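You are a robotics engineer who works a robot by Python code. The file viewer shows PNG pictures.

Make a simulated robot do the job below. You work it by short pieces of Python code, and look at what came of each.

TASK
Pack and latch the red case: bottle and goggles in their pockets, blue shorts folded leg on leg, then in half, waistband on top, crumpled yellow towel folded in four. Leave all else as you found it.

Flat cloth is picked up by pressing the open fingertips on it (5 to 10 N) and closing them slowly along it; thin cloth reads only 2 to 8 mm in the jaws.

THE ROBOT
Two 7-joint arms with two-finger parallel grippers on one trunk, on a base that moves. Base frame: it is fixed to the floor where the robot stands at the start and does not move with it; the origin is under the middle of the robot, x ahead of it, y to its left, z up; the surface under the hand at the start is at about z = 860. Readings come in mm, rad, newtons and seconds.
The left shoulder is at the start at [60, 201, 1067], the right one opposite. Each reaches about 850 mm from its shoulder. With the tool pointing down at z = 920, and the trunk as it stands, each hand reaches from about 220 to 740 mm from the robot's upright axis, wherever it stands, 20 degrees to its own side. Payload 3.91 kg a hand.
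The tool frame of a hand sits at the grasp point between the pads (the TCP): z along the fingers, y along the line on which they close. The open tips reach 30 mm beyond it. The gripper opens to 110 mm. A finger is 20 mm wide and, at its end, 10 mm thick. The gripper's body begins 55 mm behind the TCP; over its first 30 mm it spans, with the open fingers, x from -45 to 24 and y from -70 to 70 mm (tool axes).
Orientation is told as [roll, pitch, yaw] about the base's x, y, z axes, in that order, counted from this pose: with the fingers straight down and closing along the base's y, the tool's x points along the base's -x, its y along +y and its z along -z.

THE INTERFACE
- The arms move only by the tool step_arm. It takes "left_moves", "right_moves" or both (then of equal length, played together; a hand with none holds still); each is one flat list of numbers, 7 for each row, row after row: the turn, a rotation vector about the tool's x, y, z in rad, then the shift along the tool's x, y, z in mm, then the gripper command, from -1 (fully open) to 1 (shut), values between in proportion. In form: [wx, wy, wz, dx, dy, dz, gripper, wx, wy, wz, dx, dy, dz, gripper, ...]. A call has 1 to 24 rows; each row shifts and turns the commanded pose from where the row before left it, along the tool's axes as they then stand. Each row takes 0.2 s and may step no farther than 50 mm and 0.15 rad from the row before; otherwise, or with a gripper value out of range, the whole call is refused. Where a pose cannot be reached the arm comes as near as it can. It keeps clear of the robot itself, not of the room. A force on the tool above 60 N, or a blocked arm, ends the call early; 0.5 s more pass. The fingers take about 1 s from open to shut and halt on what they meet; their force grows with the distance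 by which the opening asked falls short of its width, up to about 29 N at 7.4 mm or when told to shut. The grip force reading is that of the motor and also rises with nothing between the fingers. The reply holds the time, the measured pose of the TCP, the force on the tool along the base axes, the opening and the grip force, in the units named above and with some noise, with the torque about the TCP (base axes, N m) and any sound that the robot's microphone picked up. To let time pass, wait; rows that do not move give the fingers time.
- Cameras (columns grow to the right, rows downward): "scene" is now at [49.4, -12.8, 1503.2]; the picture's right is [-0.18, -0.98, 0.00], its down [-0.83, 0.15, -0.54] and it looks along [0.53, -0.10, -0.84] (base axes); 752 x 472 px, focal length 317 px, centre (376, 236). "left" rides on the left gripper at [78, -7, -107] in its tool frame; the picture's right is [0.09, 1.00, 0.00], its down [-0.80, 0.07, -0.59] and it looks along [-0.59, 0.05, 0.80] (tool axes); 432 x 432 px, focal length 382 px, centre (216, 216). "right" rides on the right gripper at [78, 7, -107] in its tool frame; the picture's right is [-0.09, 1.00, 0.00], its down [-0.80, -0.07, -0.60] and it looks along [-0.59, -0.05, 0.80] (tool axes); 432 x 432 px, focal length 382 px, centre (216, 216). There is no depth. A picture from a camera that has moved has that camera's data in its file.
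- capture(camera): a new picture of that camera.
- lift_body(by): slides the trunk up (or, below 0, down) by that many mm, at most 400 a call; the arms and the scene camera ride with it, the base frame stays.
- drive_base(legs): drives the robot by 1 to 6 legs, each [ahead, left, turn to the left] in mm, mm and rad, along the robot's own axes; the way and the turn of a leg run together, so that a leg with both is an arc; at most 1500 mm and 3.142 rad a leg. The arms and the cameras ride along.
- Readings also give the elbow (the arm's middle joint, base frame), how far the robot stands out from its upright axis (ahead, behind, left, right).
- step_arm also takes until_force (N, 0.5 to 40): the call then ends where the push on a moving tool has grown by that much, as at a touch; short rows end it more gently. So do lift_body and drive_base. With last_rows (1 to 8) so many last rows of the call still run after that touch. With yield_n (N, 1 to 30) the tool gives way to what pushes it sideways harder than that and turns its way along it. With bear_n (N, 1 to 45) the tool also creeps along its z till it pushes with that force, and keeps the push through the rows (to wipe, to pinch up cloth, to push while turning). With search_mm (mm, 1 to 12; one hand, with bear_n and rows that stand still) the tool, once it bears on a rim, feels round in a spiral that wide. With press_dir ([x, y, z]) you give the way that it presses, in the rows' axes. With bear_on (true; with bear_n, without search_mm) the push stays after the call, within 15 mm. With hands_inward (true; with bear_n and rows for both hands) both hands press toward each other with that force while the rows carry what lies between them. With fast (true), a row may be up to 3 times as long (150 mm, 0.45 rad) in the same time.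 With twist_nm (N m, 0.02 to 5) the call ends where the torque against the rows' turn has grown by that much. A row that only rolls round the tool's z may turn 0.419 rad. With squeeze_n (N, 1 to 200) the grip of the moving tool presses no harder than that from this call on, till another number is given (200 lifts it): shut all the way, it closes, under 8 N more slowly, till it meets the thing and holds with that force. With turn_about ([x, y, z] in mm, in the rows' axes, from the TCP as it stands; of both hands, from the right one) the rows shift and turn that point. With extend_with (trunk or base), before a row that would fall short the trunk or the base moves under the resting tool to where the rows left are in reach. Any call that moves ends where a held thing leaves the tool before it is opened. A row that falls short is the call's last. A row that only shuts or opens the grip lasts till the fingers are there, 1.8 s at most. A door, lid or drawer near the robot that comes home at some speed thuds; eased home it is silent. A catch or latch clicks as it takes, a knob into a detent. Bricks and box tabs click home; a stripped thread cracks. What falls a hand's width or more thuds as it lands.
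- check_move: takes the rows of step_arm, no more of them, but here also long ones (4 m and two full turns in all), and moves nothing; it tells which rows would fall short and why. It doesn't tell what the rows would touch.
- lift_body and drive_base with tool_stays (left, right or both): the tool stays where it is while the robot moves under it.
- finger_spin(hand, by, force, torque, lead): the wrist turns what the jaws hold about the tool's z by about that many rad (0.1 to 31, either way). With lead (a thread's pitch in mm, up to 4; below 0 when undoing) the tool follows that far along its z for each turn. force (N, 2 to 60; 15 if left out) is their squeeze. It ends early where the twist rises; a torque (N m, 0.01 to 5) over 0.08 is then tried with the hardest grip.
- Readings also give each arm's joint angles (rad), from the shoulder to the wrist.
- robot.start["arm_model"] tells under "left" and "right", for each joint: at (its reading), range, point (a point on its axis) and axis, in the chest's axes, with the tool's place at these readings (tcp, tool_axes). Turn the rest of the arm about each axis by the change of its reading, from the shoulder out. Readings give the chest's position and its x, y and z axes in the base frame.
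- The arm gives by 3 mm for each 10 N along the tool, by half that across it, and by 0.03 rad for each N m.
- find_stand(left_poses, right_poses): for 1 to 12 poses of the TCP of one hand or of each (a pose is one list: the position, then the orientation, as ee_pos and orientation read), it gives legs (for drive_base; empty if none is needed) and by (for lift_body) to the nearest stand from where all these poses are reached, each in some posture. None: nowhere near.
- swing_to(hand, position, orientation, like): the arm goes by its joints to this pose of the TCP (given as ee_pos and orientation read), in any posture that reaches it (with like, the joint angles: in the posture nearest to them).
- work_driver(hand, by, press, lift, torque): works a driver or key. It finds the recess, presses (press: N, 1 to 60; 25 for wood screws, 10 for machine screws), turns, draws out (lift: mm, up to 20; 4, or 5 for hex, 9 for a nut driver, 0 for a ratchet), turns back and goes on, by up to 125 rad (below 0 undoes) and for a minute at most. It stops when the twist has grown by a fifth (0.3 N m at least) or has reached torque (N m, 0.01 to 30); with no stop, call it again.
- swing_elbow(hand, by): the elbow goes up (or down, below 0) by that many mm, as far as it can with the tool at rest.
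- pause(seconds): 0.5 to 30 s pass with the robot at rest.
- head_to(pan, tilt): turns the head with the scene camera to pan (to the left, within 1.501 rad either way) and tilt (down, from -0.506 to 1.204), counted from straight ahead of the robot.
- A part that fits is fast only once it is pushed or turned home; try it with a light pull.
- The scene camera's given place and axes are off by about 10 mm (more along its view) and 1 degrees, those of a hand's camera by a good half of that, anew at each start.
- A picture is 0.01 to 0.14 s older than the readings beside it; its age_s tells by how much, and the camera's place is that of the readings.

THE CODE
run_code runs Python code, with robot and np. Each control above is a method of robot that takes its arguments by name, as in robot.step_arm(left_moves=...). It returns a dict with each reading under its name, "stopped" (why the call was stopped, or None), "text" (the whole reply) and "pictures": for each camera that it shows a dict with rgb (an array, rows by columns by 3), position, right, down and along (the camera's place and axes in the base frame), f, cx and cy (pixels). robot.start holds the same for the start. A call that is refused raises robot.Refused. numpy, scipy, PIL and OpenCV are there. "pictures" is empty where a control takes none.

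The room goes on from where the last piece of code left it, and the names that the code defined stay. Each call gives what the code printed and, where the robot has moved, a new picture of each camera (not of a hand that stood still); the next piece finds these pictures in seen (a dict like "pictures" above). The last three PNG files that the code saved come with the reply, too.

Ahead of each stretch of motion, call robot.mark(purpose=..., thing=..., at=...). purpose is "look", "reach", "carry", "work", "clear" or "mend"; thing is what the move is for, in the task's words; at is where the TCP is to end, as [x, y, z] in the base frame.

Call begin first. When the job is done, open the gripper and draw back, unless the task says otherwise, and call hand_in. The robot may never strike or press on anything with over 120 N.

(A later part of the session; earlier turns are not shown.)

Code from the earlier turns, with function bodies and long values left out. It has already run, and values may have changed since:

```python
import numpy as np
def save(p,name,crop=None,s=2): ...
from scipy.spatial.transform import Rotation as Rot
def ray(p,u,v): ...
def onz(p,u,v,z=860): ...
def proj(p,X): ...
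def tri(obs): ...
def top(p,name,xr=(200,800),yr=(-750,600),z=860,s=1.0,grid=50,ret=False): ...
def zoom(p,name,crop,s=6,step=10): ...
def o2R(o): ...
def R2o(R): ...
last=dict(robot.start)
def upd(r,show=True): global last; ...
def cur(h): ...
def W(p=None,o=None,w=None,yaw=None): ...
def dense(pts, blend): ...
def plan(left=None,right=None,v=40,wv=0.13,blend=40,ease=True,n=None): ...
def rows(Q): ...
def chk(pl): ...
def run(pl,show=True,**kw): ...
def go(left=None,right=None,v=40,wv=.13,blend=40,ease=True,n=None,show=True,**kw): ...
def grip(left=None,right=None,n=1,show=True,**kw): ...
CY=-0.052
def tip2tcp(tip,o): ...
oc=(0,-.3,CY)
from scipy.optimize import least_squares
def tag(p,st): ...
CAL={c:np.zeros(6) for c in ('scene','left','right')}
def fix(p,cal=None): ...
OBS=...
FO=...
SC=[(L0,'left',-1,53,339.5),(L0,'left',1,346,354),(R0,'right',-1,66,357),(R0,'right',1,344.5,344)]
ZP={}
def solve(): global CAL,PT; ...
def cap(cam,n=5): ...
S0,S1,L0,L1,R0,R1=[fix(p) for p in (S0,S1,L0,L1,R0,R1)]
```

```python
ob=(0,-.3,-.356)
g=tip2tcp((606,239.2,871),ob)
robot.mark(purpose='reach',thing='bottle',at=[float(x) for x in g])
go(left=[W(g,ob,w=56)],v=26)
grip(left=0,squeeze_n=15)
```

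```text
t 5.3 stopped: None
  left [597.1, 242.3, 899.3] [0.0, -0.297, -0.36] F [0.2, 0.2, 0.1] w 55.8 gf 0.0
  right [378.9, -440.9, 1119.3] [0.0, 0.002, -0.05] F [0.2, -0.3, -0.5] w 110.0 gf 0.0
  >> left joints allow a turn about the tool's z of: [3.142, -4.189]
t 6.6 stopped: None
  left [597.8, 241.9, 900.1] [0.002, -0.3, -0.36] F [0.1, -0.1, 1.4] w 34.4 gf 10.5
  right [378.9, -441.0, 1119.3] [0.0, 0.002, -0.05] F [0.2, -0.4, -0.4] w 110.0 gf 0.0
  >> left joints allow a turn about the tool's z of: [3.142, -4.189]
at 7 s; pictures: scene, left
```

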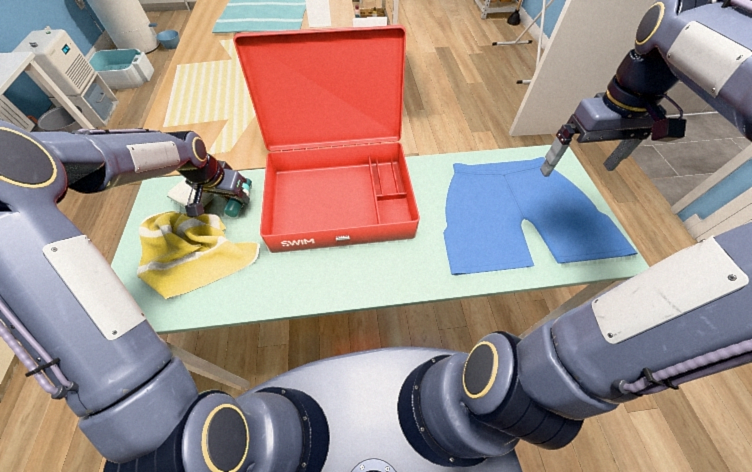

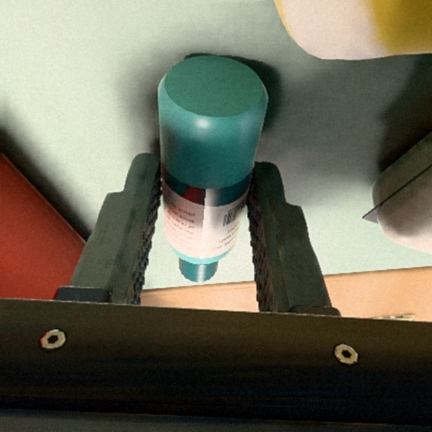

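```python
L2=cap('left',3)
c=tip2tcp((609,-149,874),oc)
a=c+[-4,0,50]
robot.mark(purpose='carry',thing='bottle',at=[float(x) for x in a])
go(left=[W(g+[-8,0,115]),W(c+[-14,0,118],oc),W(a)],v=42,blend=55)
L3=cap('left',4);S3=cap('scene',3)
zoom(L3,'a.png',(0,0,432,432),2.5,20)
top(L3,'b.png',xr=(480,720),yr=(-220,-60),z=875,s=4,grid=20)
```

```text
t 10.1 stopped: None
  left [597.3, -149.1, 952.4] [0.002, -0.3, -0.051] F [-0.1, -0.1, -0.7] w 34.0 gf 13.8
  right [378.9, -441.6, 1119.0] [0.0, 0.002, -0.05] F [-0.3, -0.1, -0.4] w 110.0 gf 0.1
  >> left joints allow a turn about the tool's z of: [4.014, -2.443]
at 10 s; pictures: scene, left, a.png, b.png
```

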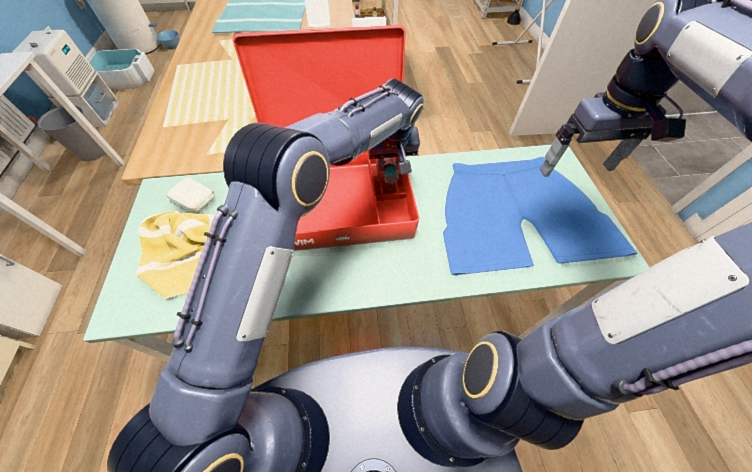

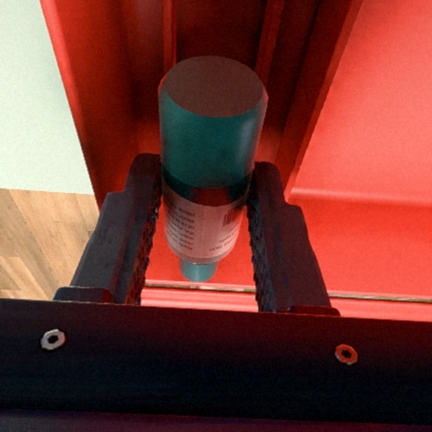

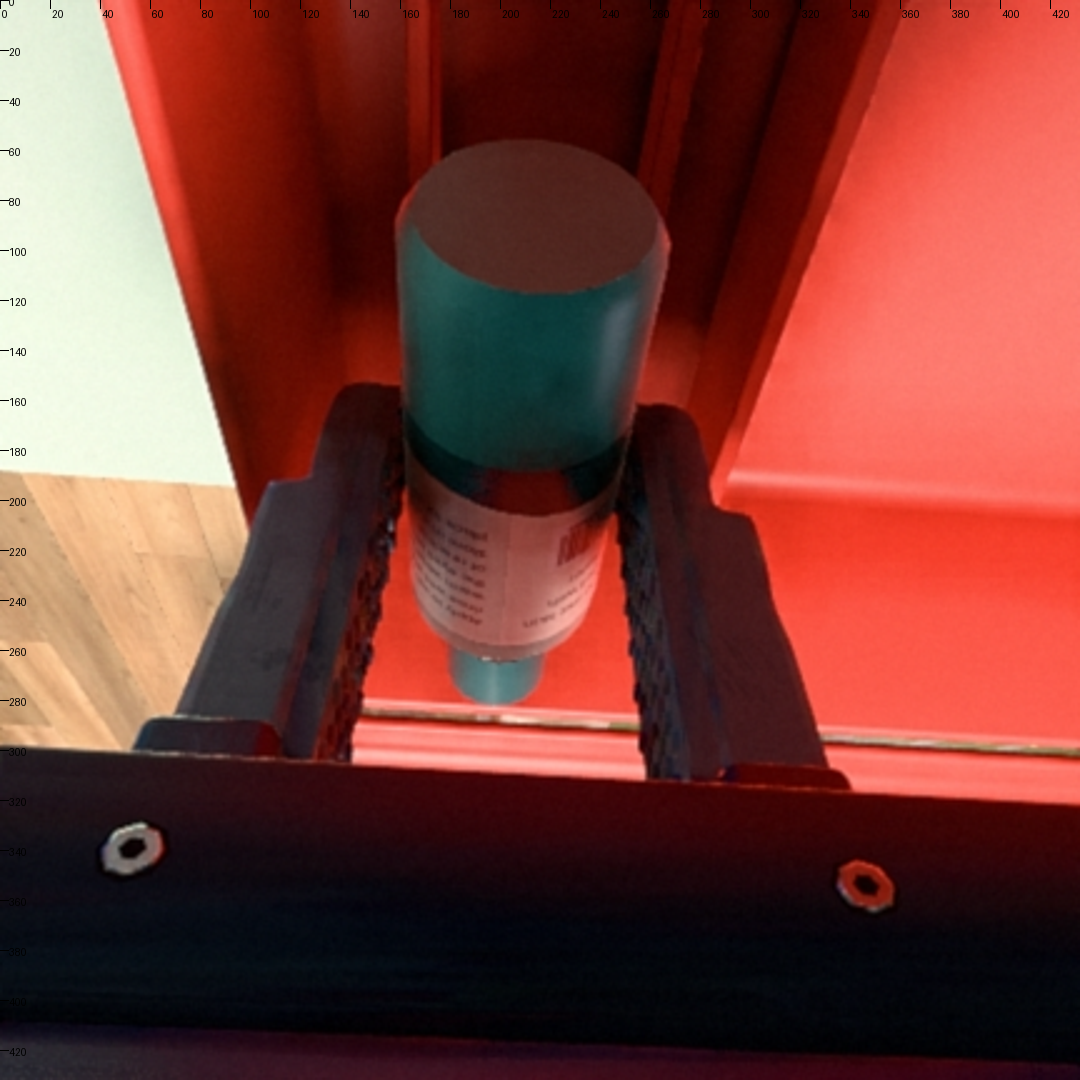

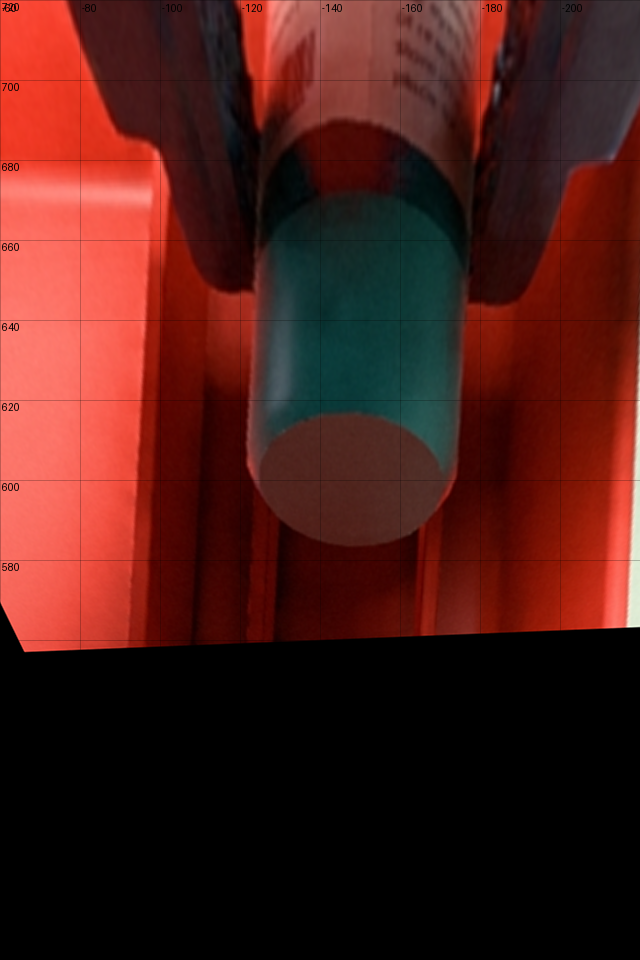

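```python
c=tip2tcp((608.5,-147.6,873),oc)
robot.mark(purpose='carry',thing='bottle',at=[float(x) for x in c])
go(left=[W(c+[0,0,20],oc)],v=20,show=False)
go(left=[W(c,oc)],v=4,ease=False,until_force=4)
```

```text
t 12.6 stopped: stopped in row 5 (left hand): the force on the tool changed by as much as was asked; the commanded pose now lies on the row's line, as far along as the tool got
  left [599.4, -147.1, 913.4] [0.0, -0.3, -0.051] F [-0.7, -0.1, 0.7] w 34.0 gf 13.6
  right [379.1, -441.8, 1118.9] [0.0, 0.002, -0.05] F [0.0, -0.1, -0.5] w 110.0 gf 0.0
  >> left joints allow a turn about the tool's z of: [4.014, -2.618] | stopped in row 5 (left hand): the force on the tool changed by as much as was asked; the commanded pose now lies on the row's line, as far along as the tool got
at 13 s; pictures: scene, left
```

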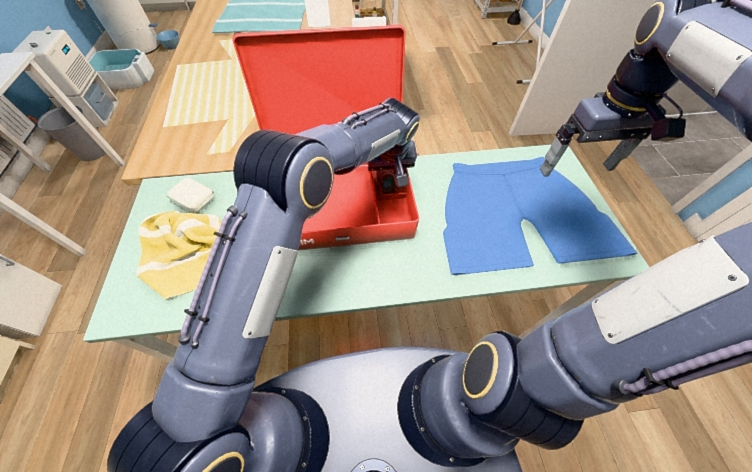

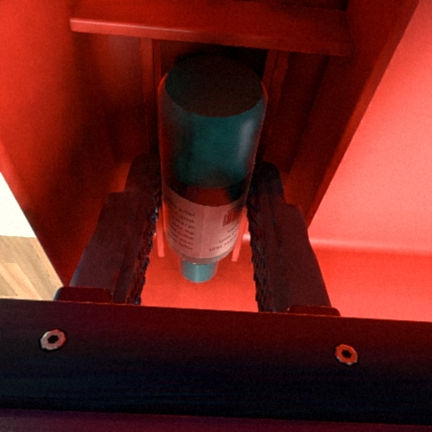

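```python
L4=cap('left',4)
p0=cur('left')[:3]
robot.mark(purpose='clear',thing='bottle',at=[float(x) for x in p0+[-25,0,85]])
grip(left=41,squeeze_n=15)
go(left=[W(p0+[-2,0,45]),W(p0+[-25,10,85])],v=30,blend=20)
L5=cap('left',4);S5=cap('scene',4)
zoom(L5,'a.png',(0,0,432,432),2.5,20)
zoom(S5,'b.png',(150,160,280,240),10)
```

```text
t 13.4 stopped: None
  left [599.5, -147.5, 913.5] [-0.007, -0.298, -0.049] F [0.2, 0.1, 0.5] w 41.0 gf 0.6
  right [379.0, -441.7, 1118.9] [0.0, 0.002, -0.05] F [0.1, 0.0, -0.4] w 110.0 gf 0.0
  >> left joints allow a turn about the tool's z of: [4.014, -2.618]
t 14.8 stopped: None
  left [573.7, -137.3, 998.3] [-0.009, -0.298, -0.049] F [-0.3, 0.0, -0.5] w 41.0 gf 0.2
  right [379.1, -441.7, 1118.9] [0.0, 0.002, -0.05] F [0.0, -0.2, -0.4] w 110.0 gf 0.1
  >> left joints allow a turn about the tool's z of: [4.014, -2.618]
at 15 s; pictures: scene, left, a.png, b.png
```

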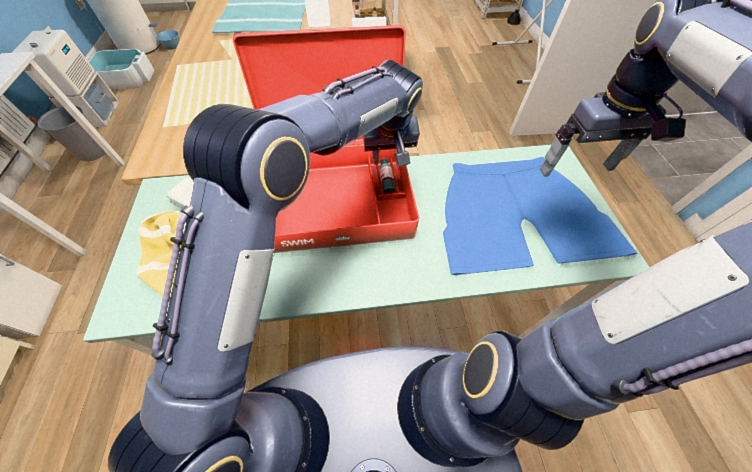

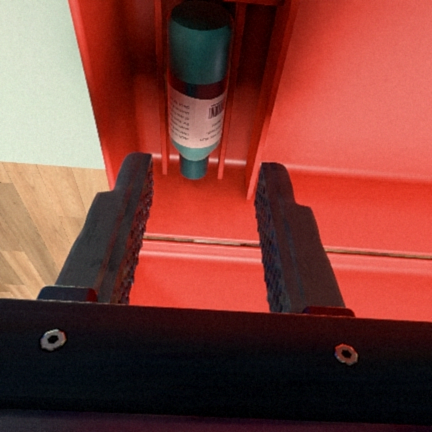

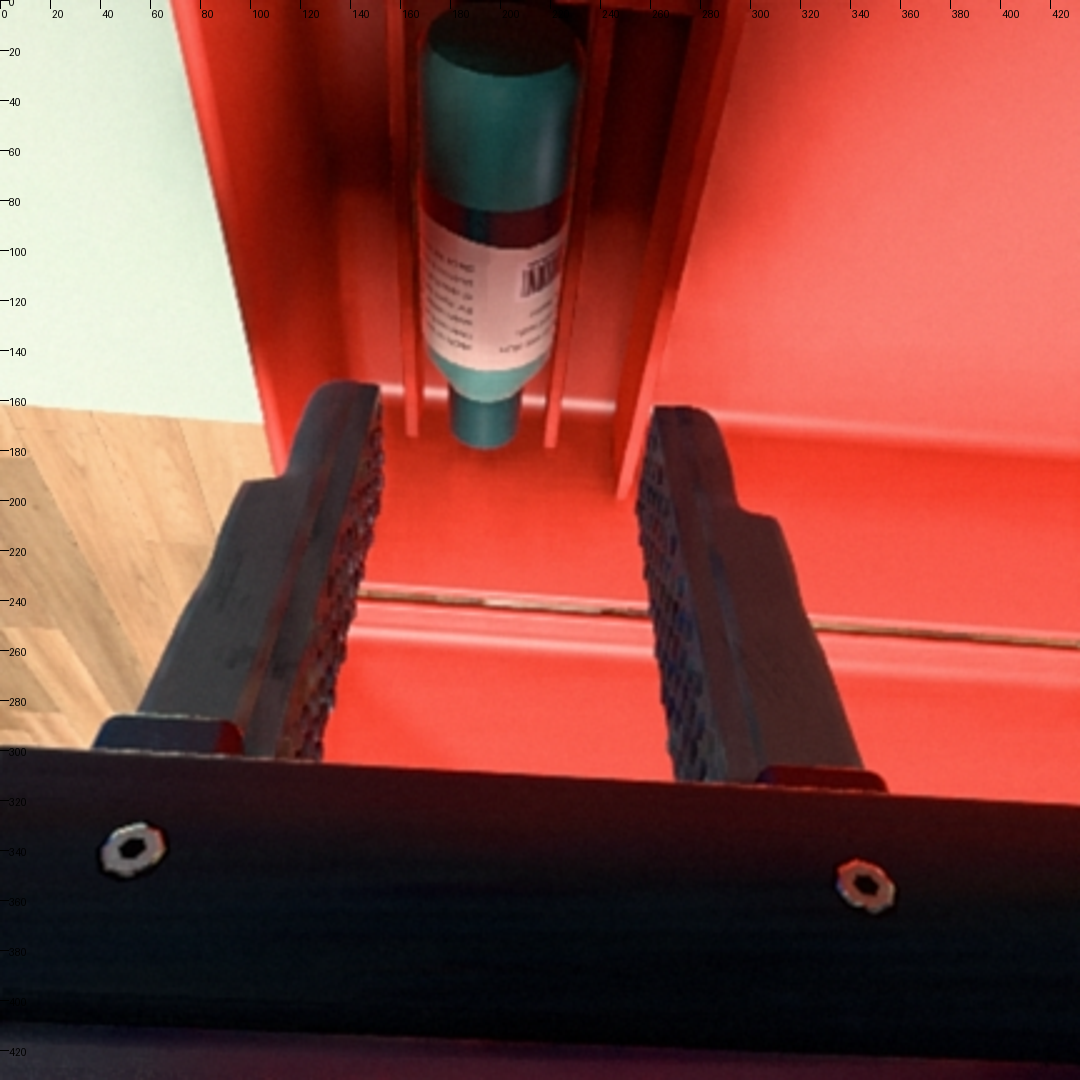

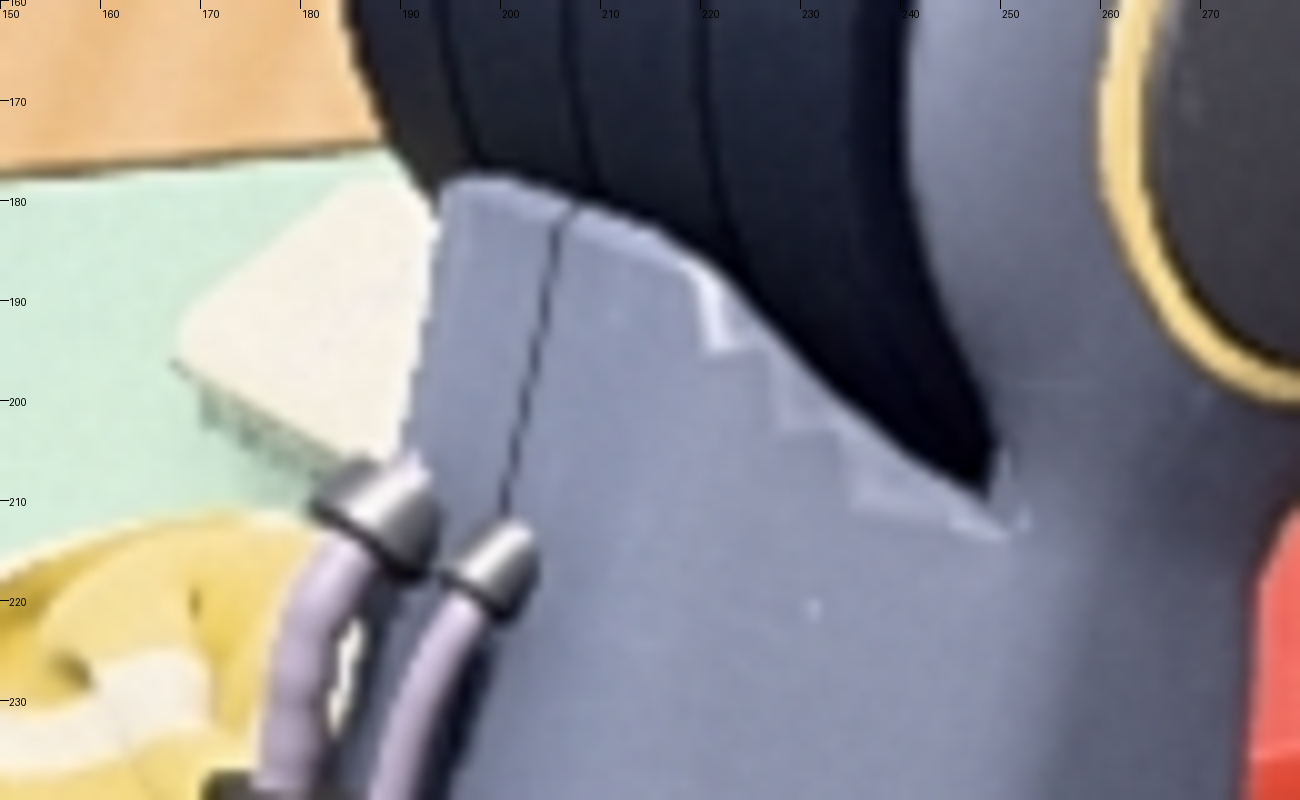

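```python
def bright(p,g=0.6):
    q=dict(p);q['rgb']=(255*(np.asarray(p['rgb'])/255.)**g).astype(np.uint8);return q
zoom(bright(L4),'a.png',(40,0,400,300),3.5,20)
zoom(bright(L2),'b.png',(330,100,432,270),6,10)
zoom(bright(L1),'c.png',(300,0,432,200),6,10)
```

```text
at 15 s; pictures: a.png, b.png, c.png
```

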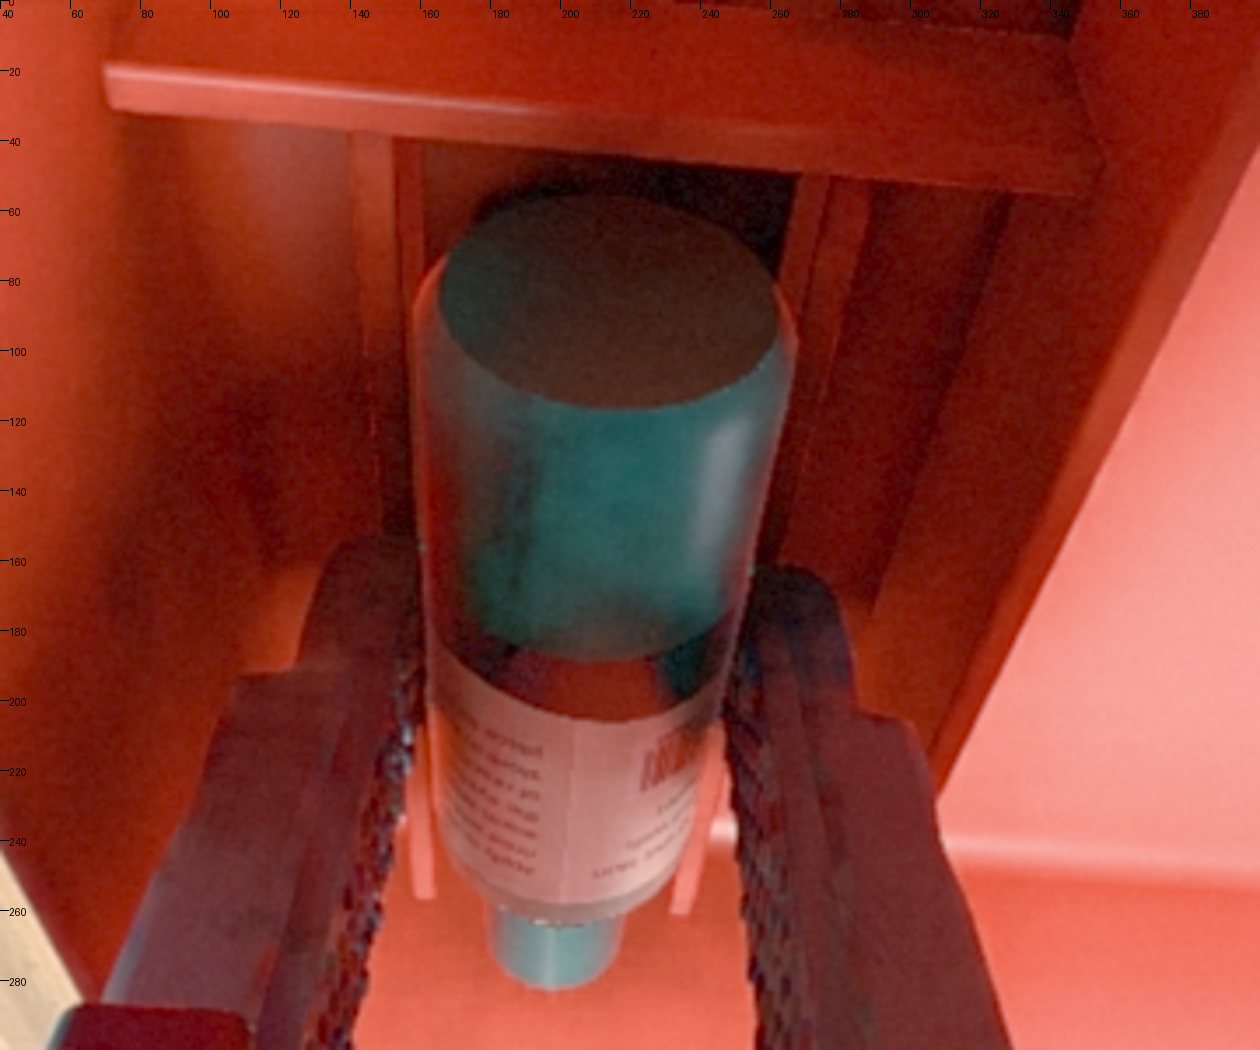

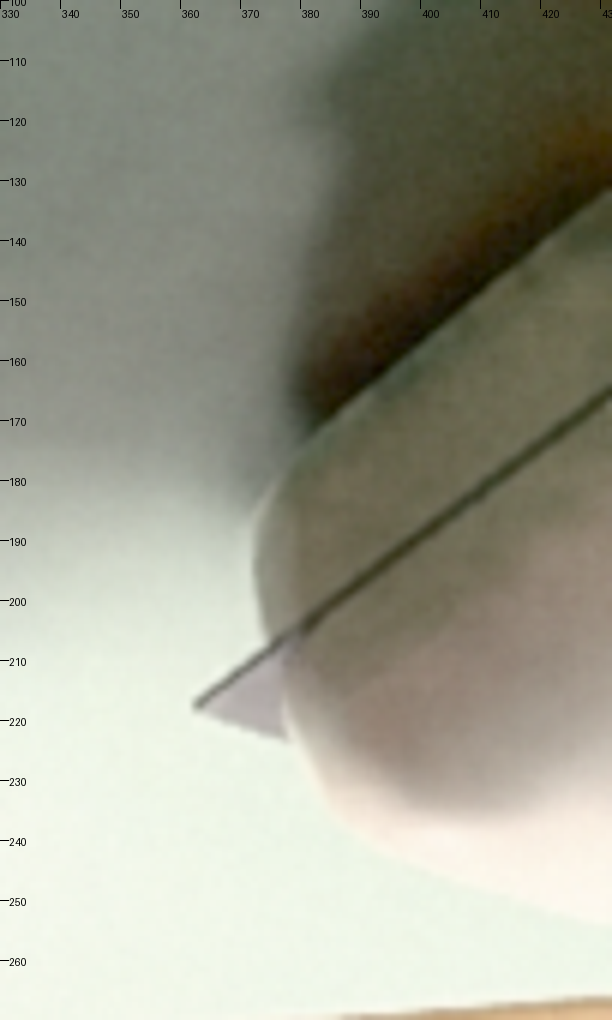

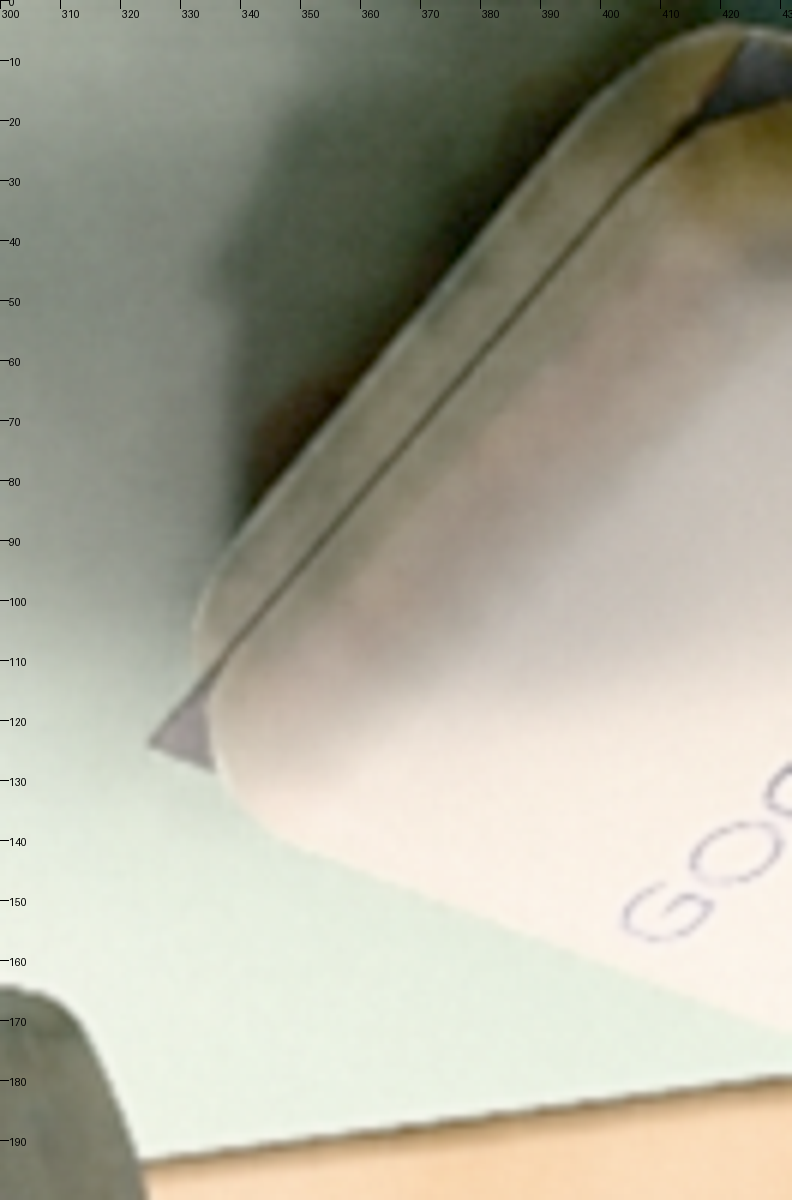

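```python
OBS['railL']+= [(L5,220.3,178.3),(L4,234,261)]
OBS['railR']=[(R0,96,269),(L5,164.8,174.3),(L4,161,256.5)]
OBS['div']+=[(L5,248.8,199)]
OBS['crossR']+=[(L4,70.5,24)]
OBS['crossL']=[(L4,353,50),(R0,121.3,177),(S1,376.5,195.7)]
OBS['gR']=[(L1,324.5,123.7),(L2,362,217.7)]
OBS['gN']=[(L1,425,6),(L0,171,266)]
del OBS['rimL']
solve()
S0,S1,S3,L0,L1,L2,L3,L4,L5,R0,R1=[fix(p) for p in (S0,S1,S3,L0,L1,L2,L3,L4,L5,R0,R1)]
zs=PT['gR'][2]
print('gL',onz(S0,167.3,196.3,zs),'seam L0',onz(L0,238,310,zs))
for z in (885,888): print([onz(R0,u,v,z).round(1) for u,v in [(13,75.5),(98,72),(47,178.5),(121.3,177)]])
print('front rim',[onz(R0,u,v,945).round(1) for u,v in [(20,64),(100,61),(400,50)]],[onz(S1,u,v,945).round(1) for u,v in [(410,221.3),(380,223.5),(270,234.5)]])
top(S3,'a.png',xr=(560,740),yr=(270,450),z=885,s=5,grid=20)
```

```text
cost 15.02409357922933 {'scene': array([ 0.006,  0.004, -0.008, -1.147,  9.727, -4.885]), 'left': array([-0.008, -0.002,  0.001,  3.816, -3.843,  1.028]), 'right': array([ 0.001, -0.003, -0.003,  1.526, -4.642, -2.239])} [  9.219  27.195   0.493  22.019  25.408 -64.968]
railL [ 681.4 -131.   883.1] [(-0.3, 0.1), (-0.3, 0.1), (-0.5, 0.2), (0.2, -0.1)]
div [ 682.  -109.6  901. ] [(-0.4, -0.5), (-0.2, -0.9), (-0.2, -0.0)]
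crossR [ 548.  -185.4  885.6] [(0.4, -0.3), (-0.1, -0.1), (0.2, -0.1)]
crossbotR [ 546.7 -185.2  866.5] [(0.1, -0.2), (0.2, -0.2)]
floorL [700.2 146.1 859.8] [(0.2, 0.4), (0.3, 0.7)]
floorR [ 676.5 -187.5  867.1] [(0.0, -0.1), (0.0, -0.1)]
catch [427.3  -8.6 906.6] [(-0.2, 0.1), (-0.3, 0.0)]
bbase [562.1 255.5 878.3] [(-0.0, 0.1), (-0.8, -0.5), (0.4, 0.2)]
crotch [ 432.7 -461.2  866.4] [(0.2, 0.4), (0.3, 0.6)]
T [ 581.8 -469.1  866.7] [(-0.0, -0.0), (-0.0, -0.0)]
wbL [ 639.8 -340.4  873.7] [(0.0, 0.1), (0.0, 0.2)]
wbR [ 630.6 -609.8  864.6] [(0.0, 0.0), (0.0, 0.1)]
notchL [ 444.5 -264.6  864.7] [(-0.1, -0.3), (-0.1, -0.4)]
railR [ 680.4 -172.2  882.5] [(-0.3, 0.1), (0.0, 0.1), (0.1, -0.2)]
crossL [ 549.5 -107.4  890. ] [(-0.0, -0.0), (0.3, -0.5), (0.2, -0.4)]
gR [636.5 297.8 881.8] [(0.0, -0.0), (-0.0, 0.0)]
gN [578.7 342.9 885.8] [(-0.4, -0.4), (0.6, 1.8)]
[(0.0, -1.4), (0.1, -0.5), (-0.6, -0.4), (0.6, -0.3), (0.1, 0.5), (0.4, 1.2), (-0.1, 0.0), (-0.4, 0.3), (-0.0, 0.7), (-0.5, 0.6), (0.1, 0.2), (0.4, -1.0), (-1.5, 0.6), (-0.0, -0.7), (1.2, 0.9), (-0.1, 0.3), (-0.1, 0.7)]
gL [641.158 413.888 881.846] seam L0 [633.63  407.189 881.846]
[array([ 446. , -179.3,  885. ]), array([ 449.2, -105.5,  885. ]), array([ 548.5, -185.7,  885. ]), array([ 552.9, -109.6,  885. ])]
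[array([ 445.2, -177.6,  888. ]), array([ 448.4, -104.5,  888. ]), array([ 546.8, -184. ,  888. ]), array([ 551.2, -108.6,  888. ])]
front rim [array([ 424. , -138.3,  945. ]), array([426.6, -82.4, 945. ]), array([436.5, 122. , 945. ])] [array([ 419.4, -157.2,  945. ]), array([424.6, -92.1, 945. ]), array([435.7, 140.4, 945. ])]
at 15 s; pictures: a.png
```

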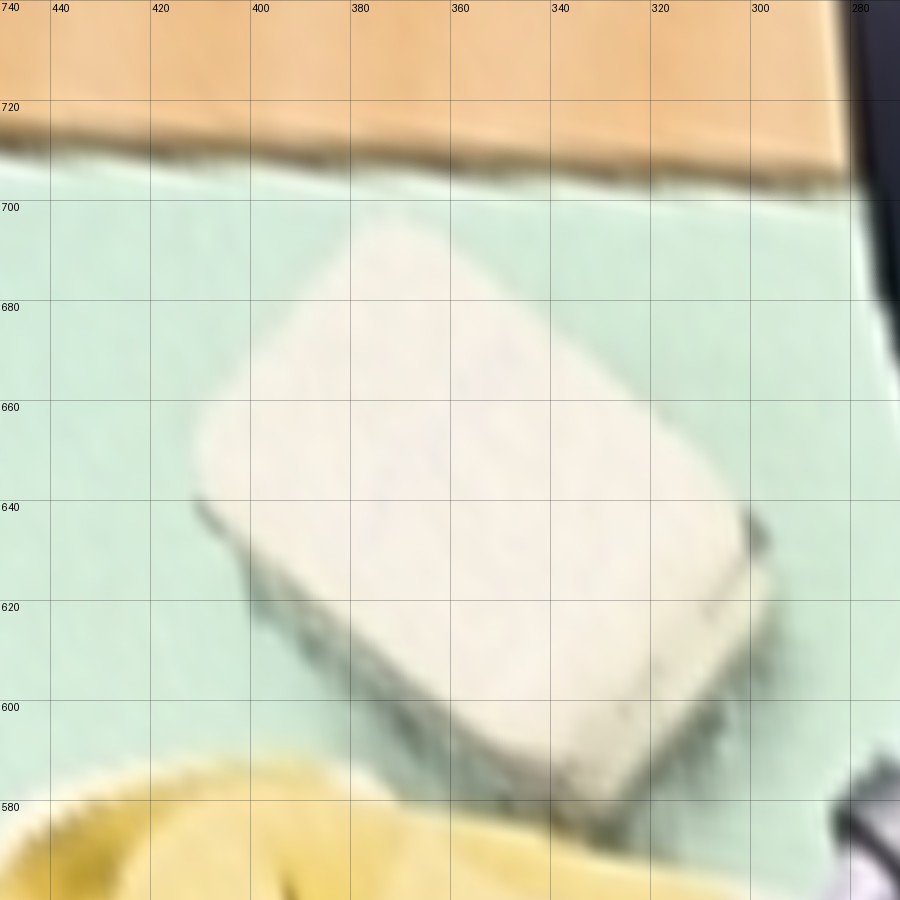

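```python
gy=-0.693
gg=np.array([638.3,355.5,906])
pl=plan(left=[W((575,40,1025),(0,-.2,-.25)),W((615,330,1020),yaw=gy,w=110),W(gg+[-2,0,62])],v=44,blend=70)
chk(pl)
robot.mark(purpose='reach',thing='goggles',at=[float(x) for x in gg+[-2,0,62]])
run(pl)
L6=cap('left',4);S6=cap('scene',4)
zoom(L6,'a.png',(0,0,432,432),2.5,20)
top(L6,'b.png',xr=(560,740),yr=(270,450),z=883,s=5,grid=20)
```

```text
rows 14 every row is in reach
t 18.2 stopped: None
  left [636.0, 356.9, 970.1] [0.005, -0.002, -0.693] F [-0.4, -0.1, 0.0] w 108.2 gf 0.1
  right [378.9, -440.7, 1119.3] [0.0, 0.002, -0.05] F [-0.2, 0.2, 0.0] w 110.0 gf 0.0
  >> left joints allow a turn about the tool's z of: [2.269, -4.014]
at 18 s; pictures: scene, left, a.png, b.png
```

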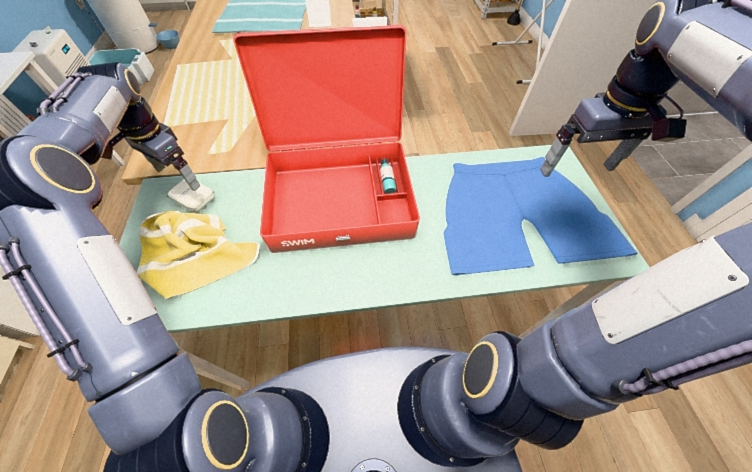

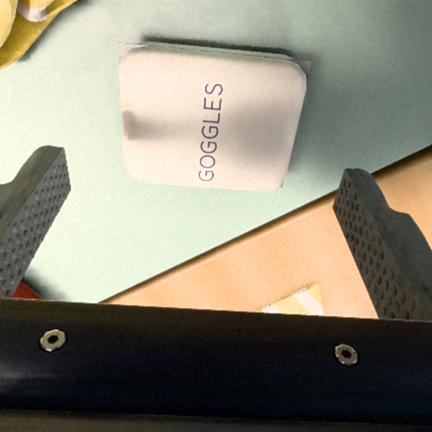

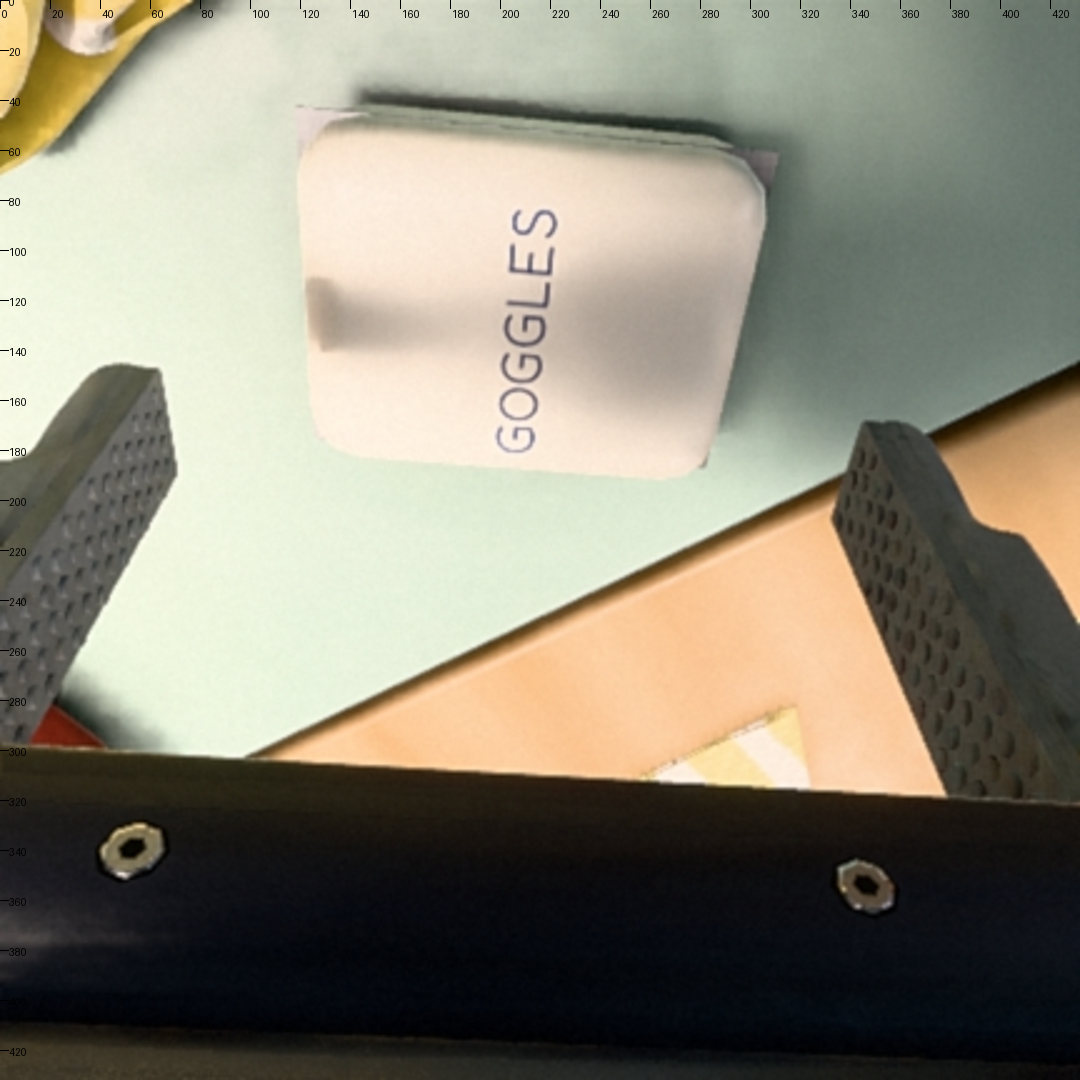

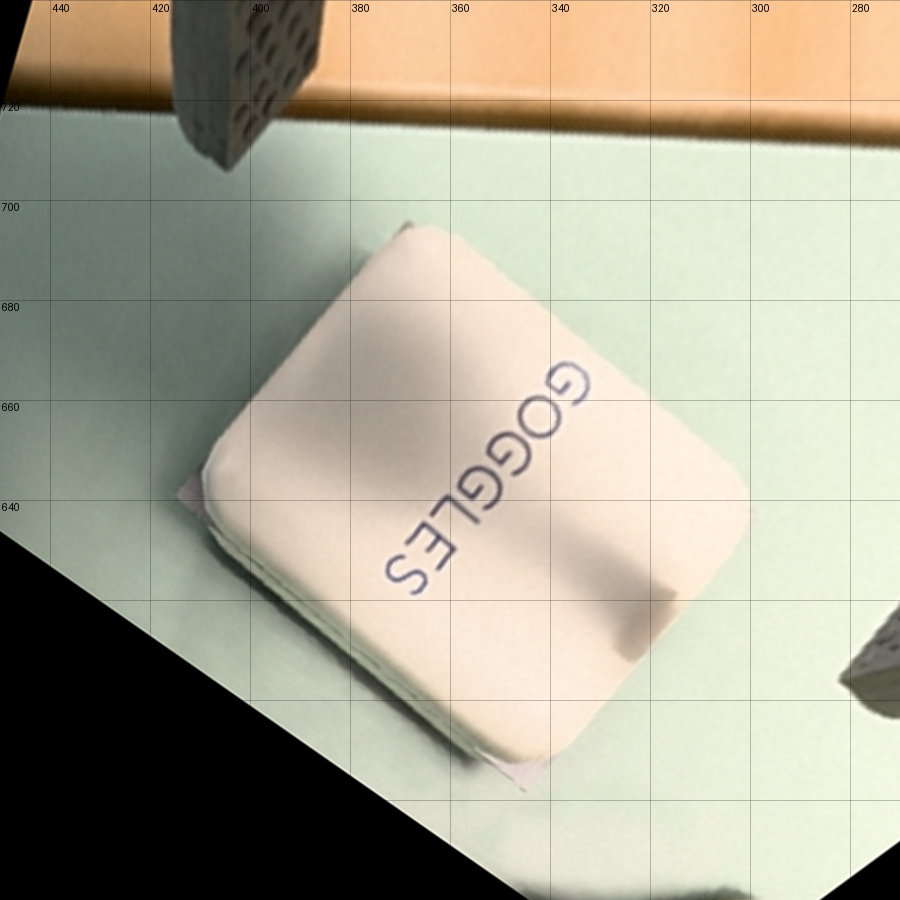

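```python
gg=np.array([638.9,356.7,906])
robot.mark(purpose='reach',thing='goggles',at=[float(x) for x in gg])
go(left=[W(gg,yaw=-.70,w=110)],v=22)
grip(left=0,squeeze_n=16)
L7=cap('left',3)
```

```text
t 19.6 stopped: None
  left [638.8, 356.6, 905.3] [0.0, 0.007, -0.693] F [0.1, -0.3, -0.4] w 108.2 gf 0.1
  right [379.1, -440.7, 1119.3] [0.0, 0.002, -0.05] F [-0.1, 0.2, -0.1] w 110.0 gf 0.1
  >> left joints allow a turn about the tool's z of: [2.269, -4.189]
t 20.9 stopped: None
  left [638.9, 357.2, 905.9] [0.0, 0.009, -0.698] F [0.0, -0.1, -0.2] w 91.4 gf 13.7
  right [379.2, -440.7, 1119.3] [0.0, 0.002, -0.05] F [0.1, 0.3, 0.0] w 110.0 gf 0.0
  >> left joints allow a turn about the tool's z of: [2.269, -4.189]
at 21 s; pictures: scene, left
```

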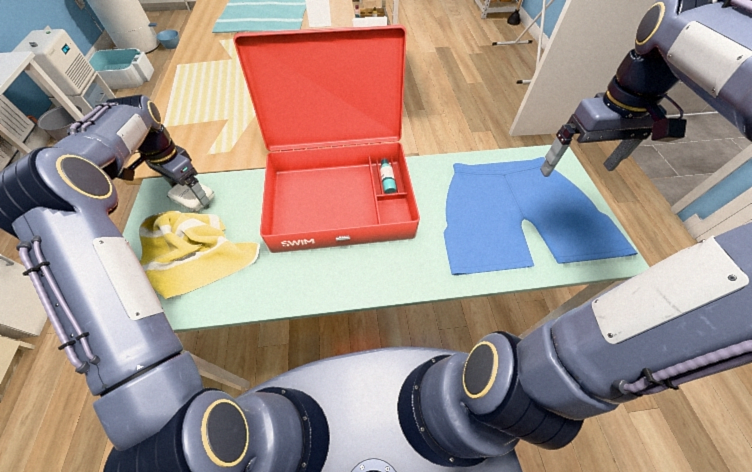

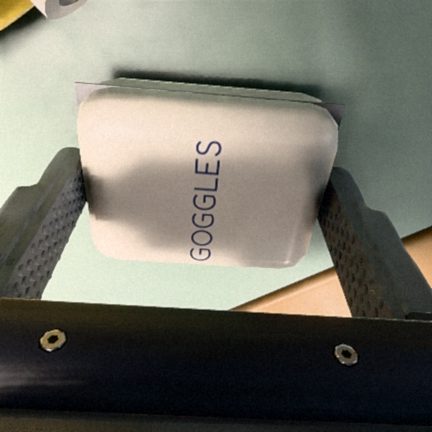

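```python
py_=CY-np.pi/2
pk=np.array([498.5,-143.3,909])
pl=plan(left=[W(gg+[-12,-8,112]),W(pk+[0,8,115],yaw=py_),W(pk+[0,0,72])],v=44,blend=45)
chk(pl)
robot.mark(purpose='carry',thing='goggles',at=[float(x) for x in pk+[0,0,72]])
run(pl)
L8=cap('left',4);S8=cap('scene',4)
zoom(bright(L8,.8),'a.png',(0,0,432,432),2.5,20)
top(bright(L8,.8),'b.png',xr=(400,600),yr=(-220,-40),z=888,s=5,grid=20)
top(bright(L8,.8),'c.png',xr=(400,600),yr=(-220,-40),z=last['left_ee_pos'][2]-23,s=5,grid=20)
```

```text
rows 16 every row is in reach
t 25.3 stopped: None
  left [498.9, -143.8, 982.9] [0.002, -0.005, -1.621] F [0.0, 0.1, -0.8] w 91.4 gf 14.3
  right [379.0, -441.6, 1118.9] [0.0, 0.002, -0.05] F [-0.3, -0.2, -0.6] w 110.0 gf 0.0
  >> left joints allow a turn about the tool's z of: [2.443, -4.189]
at 25 s; pictures: scene, left, a.png, b.png, c.png
```

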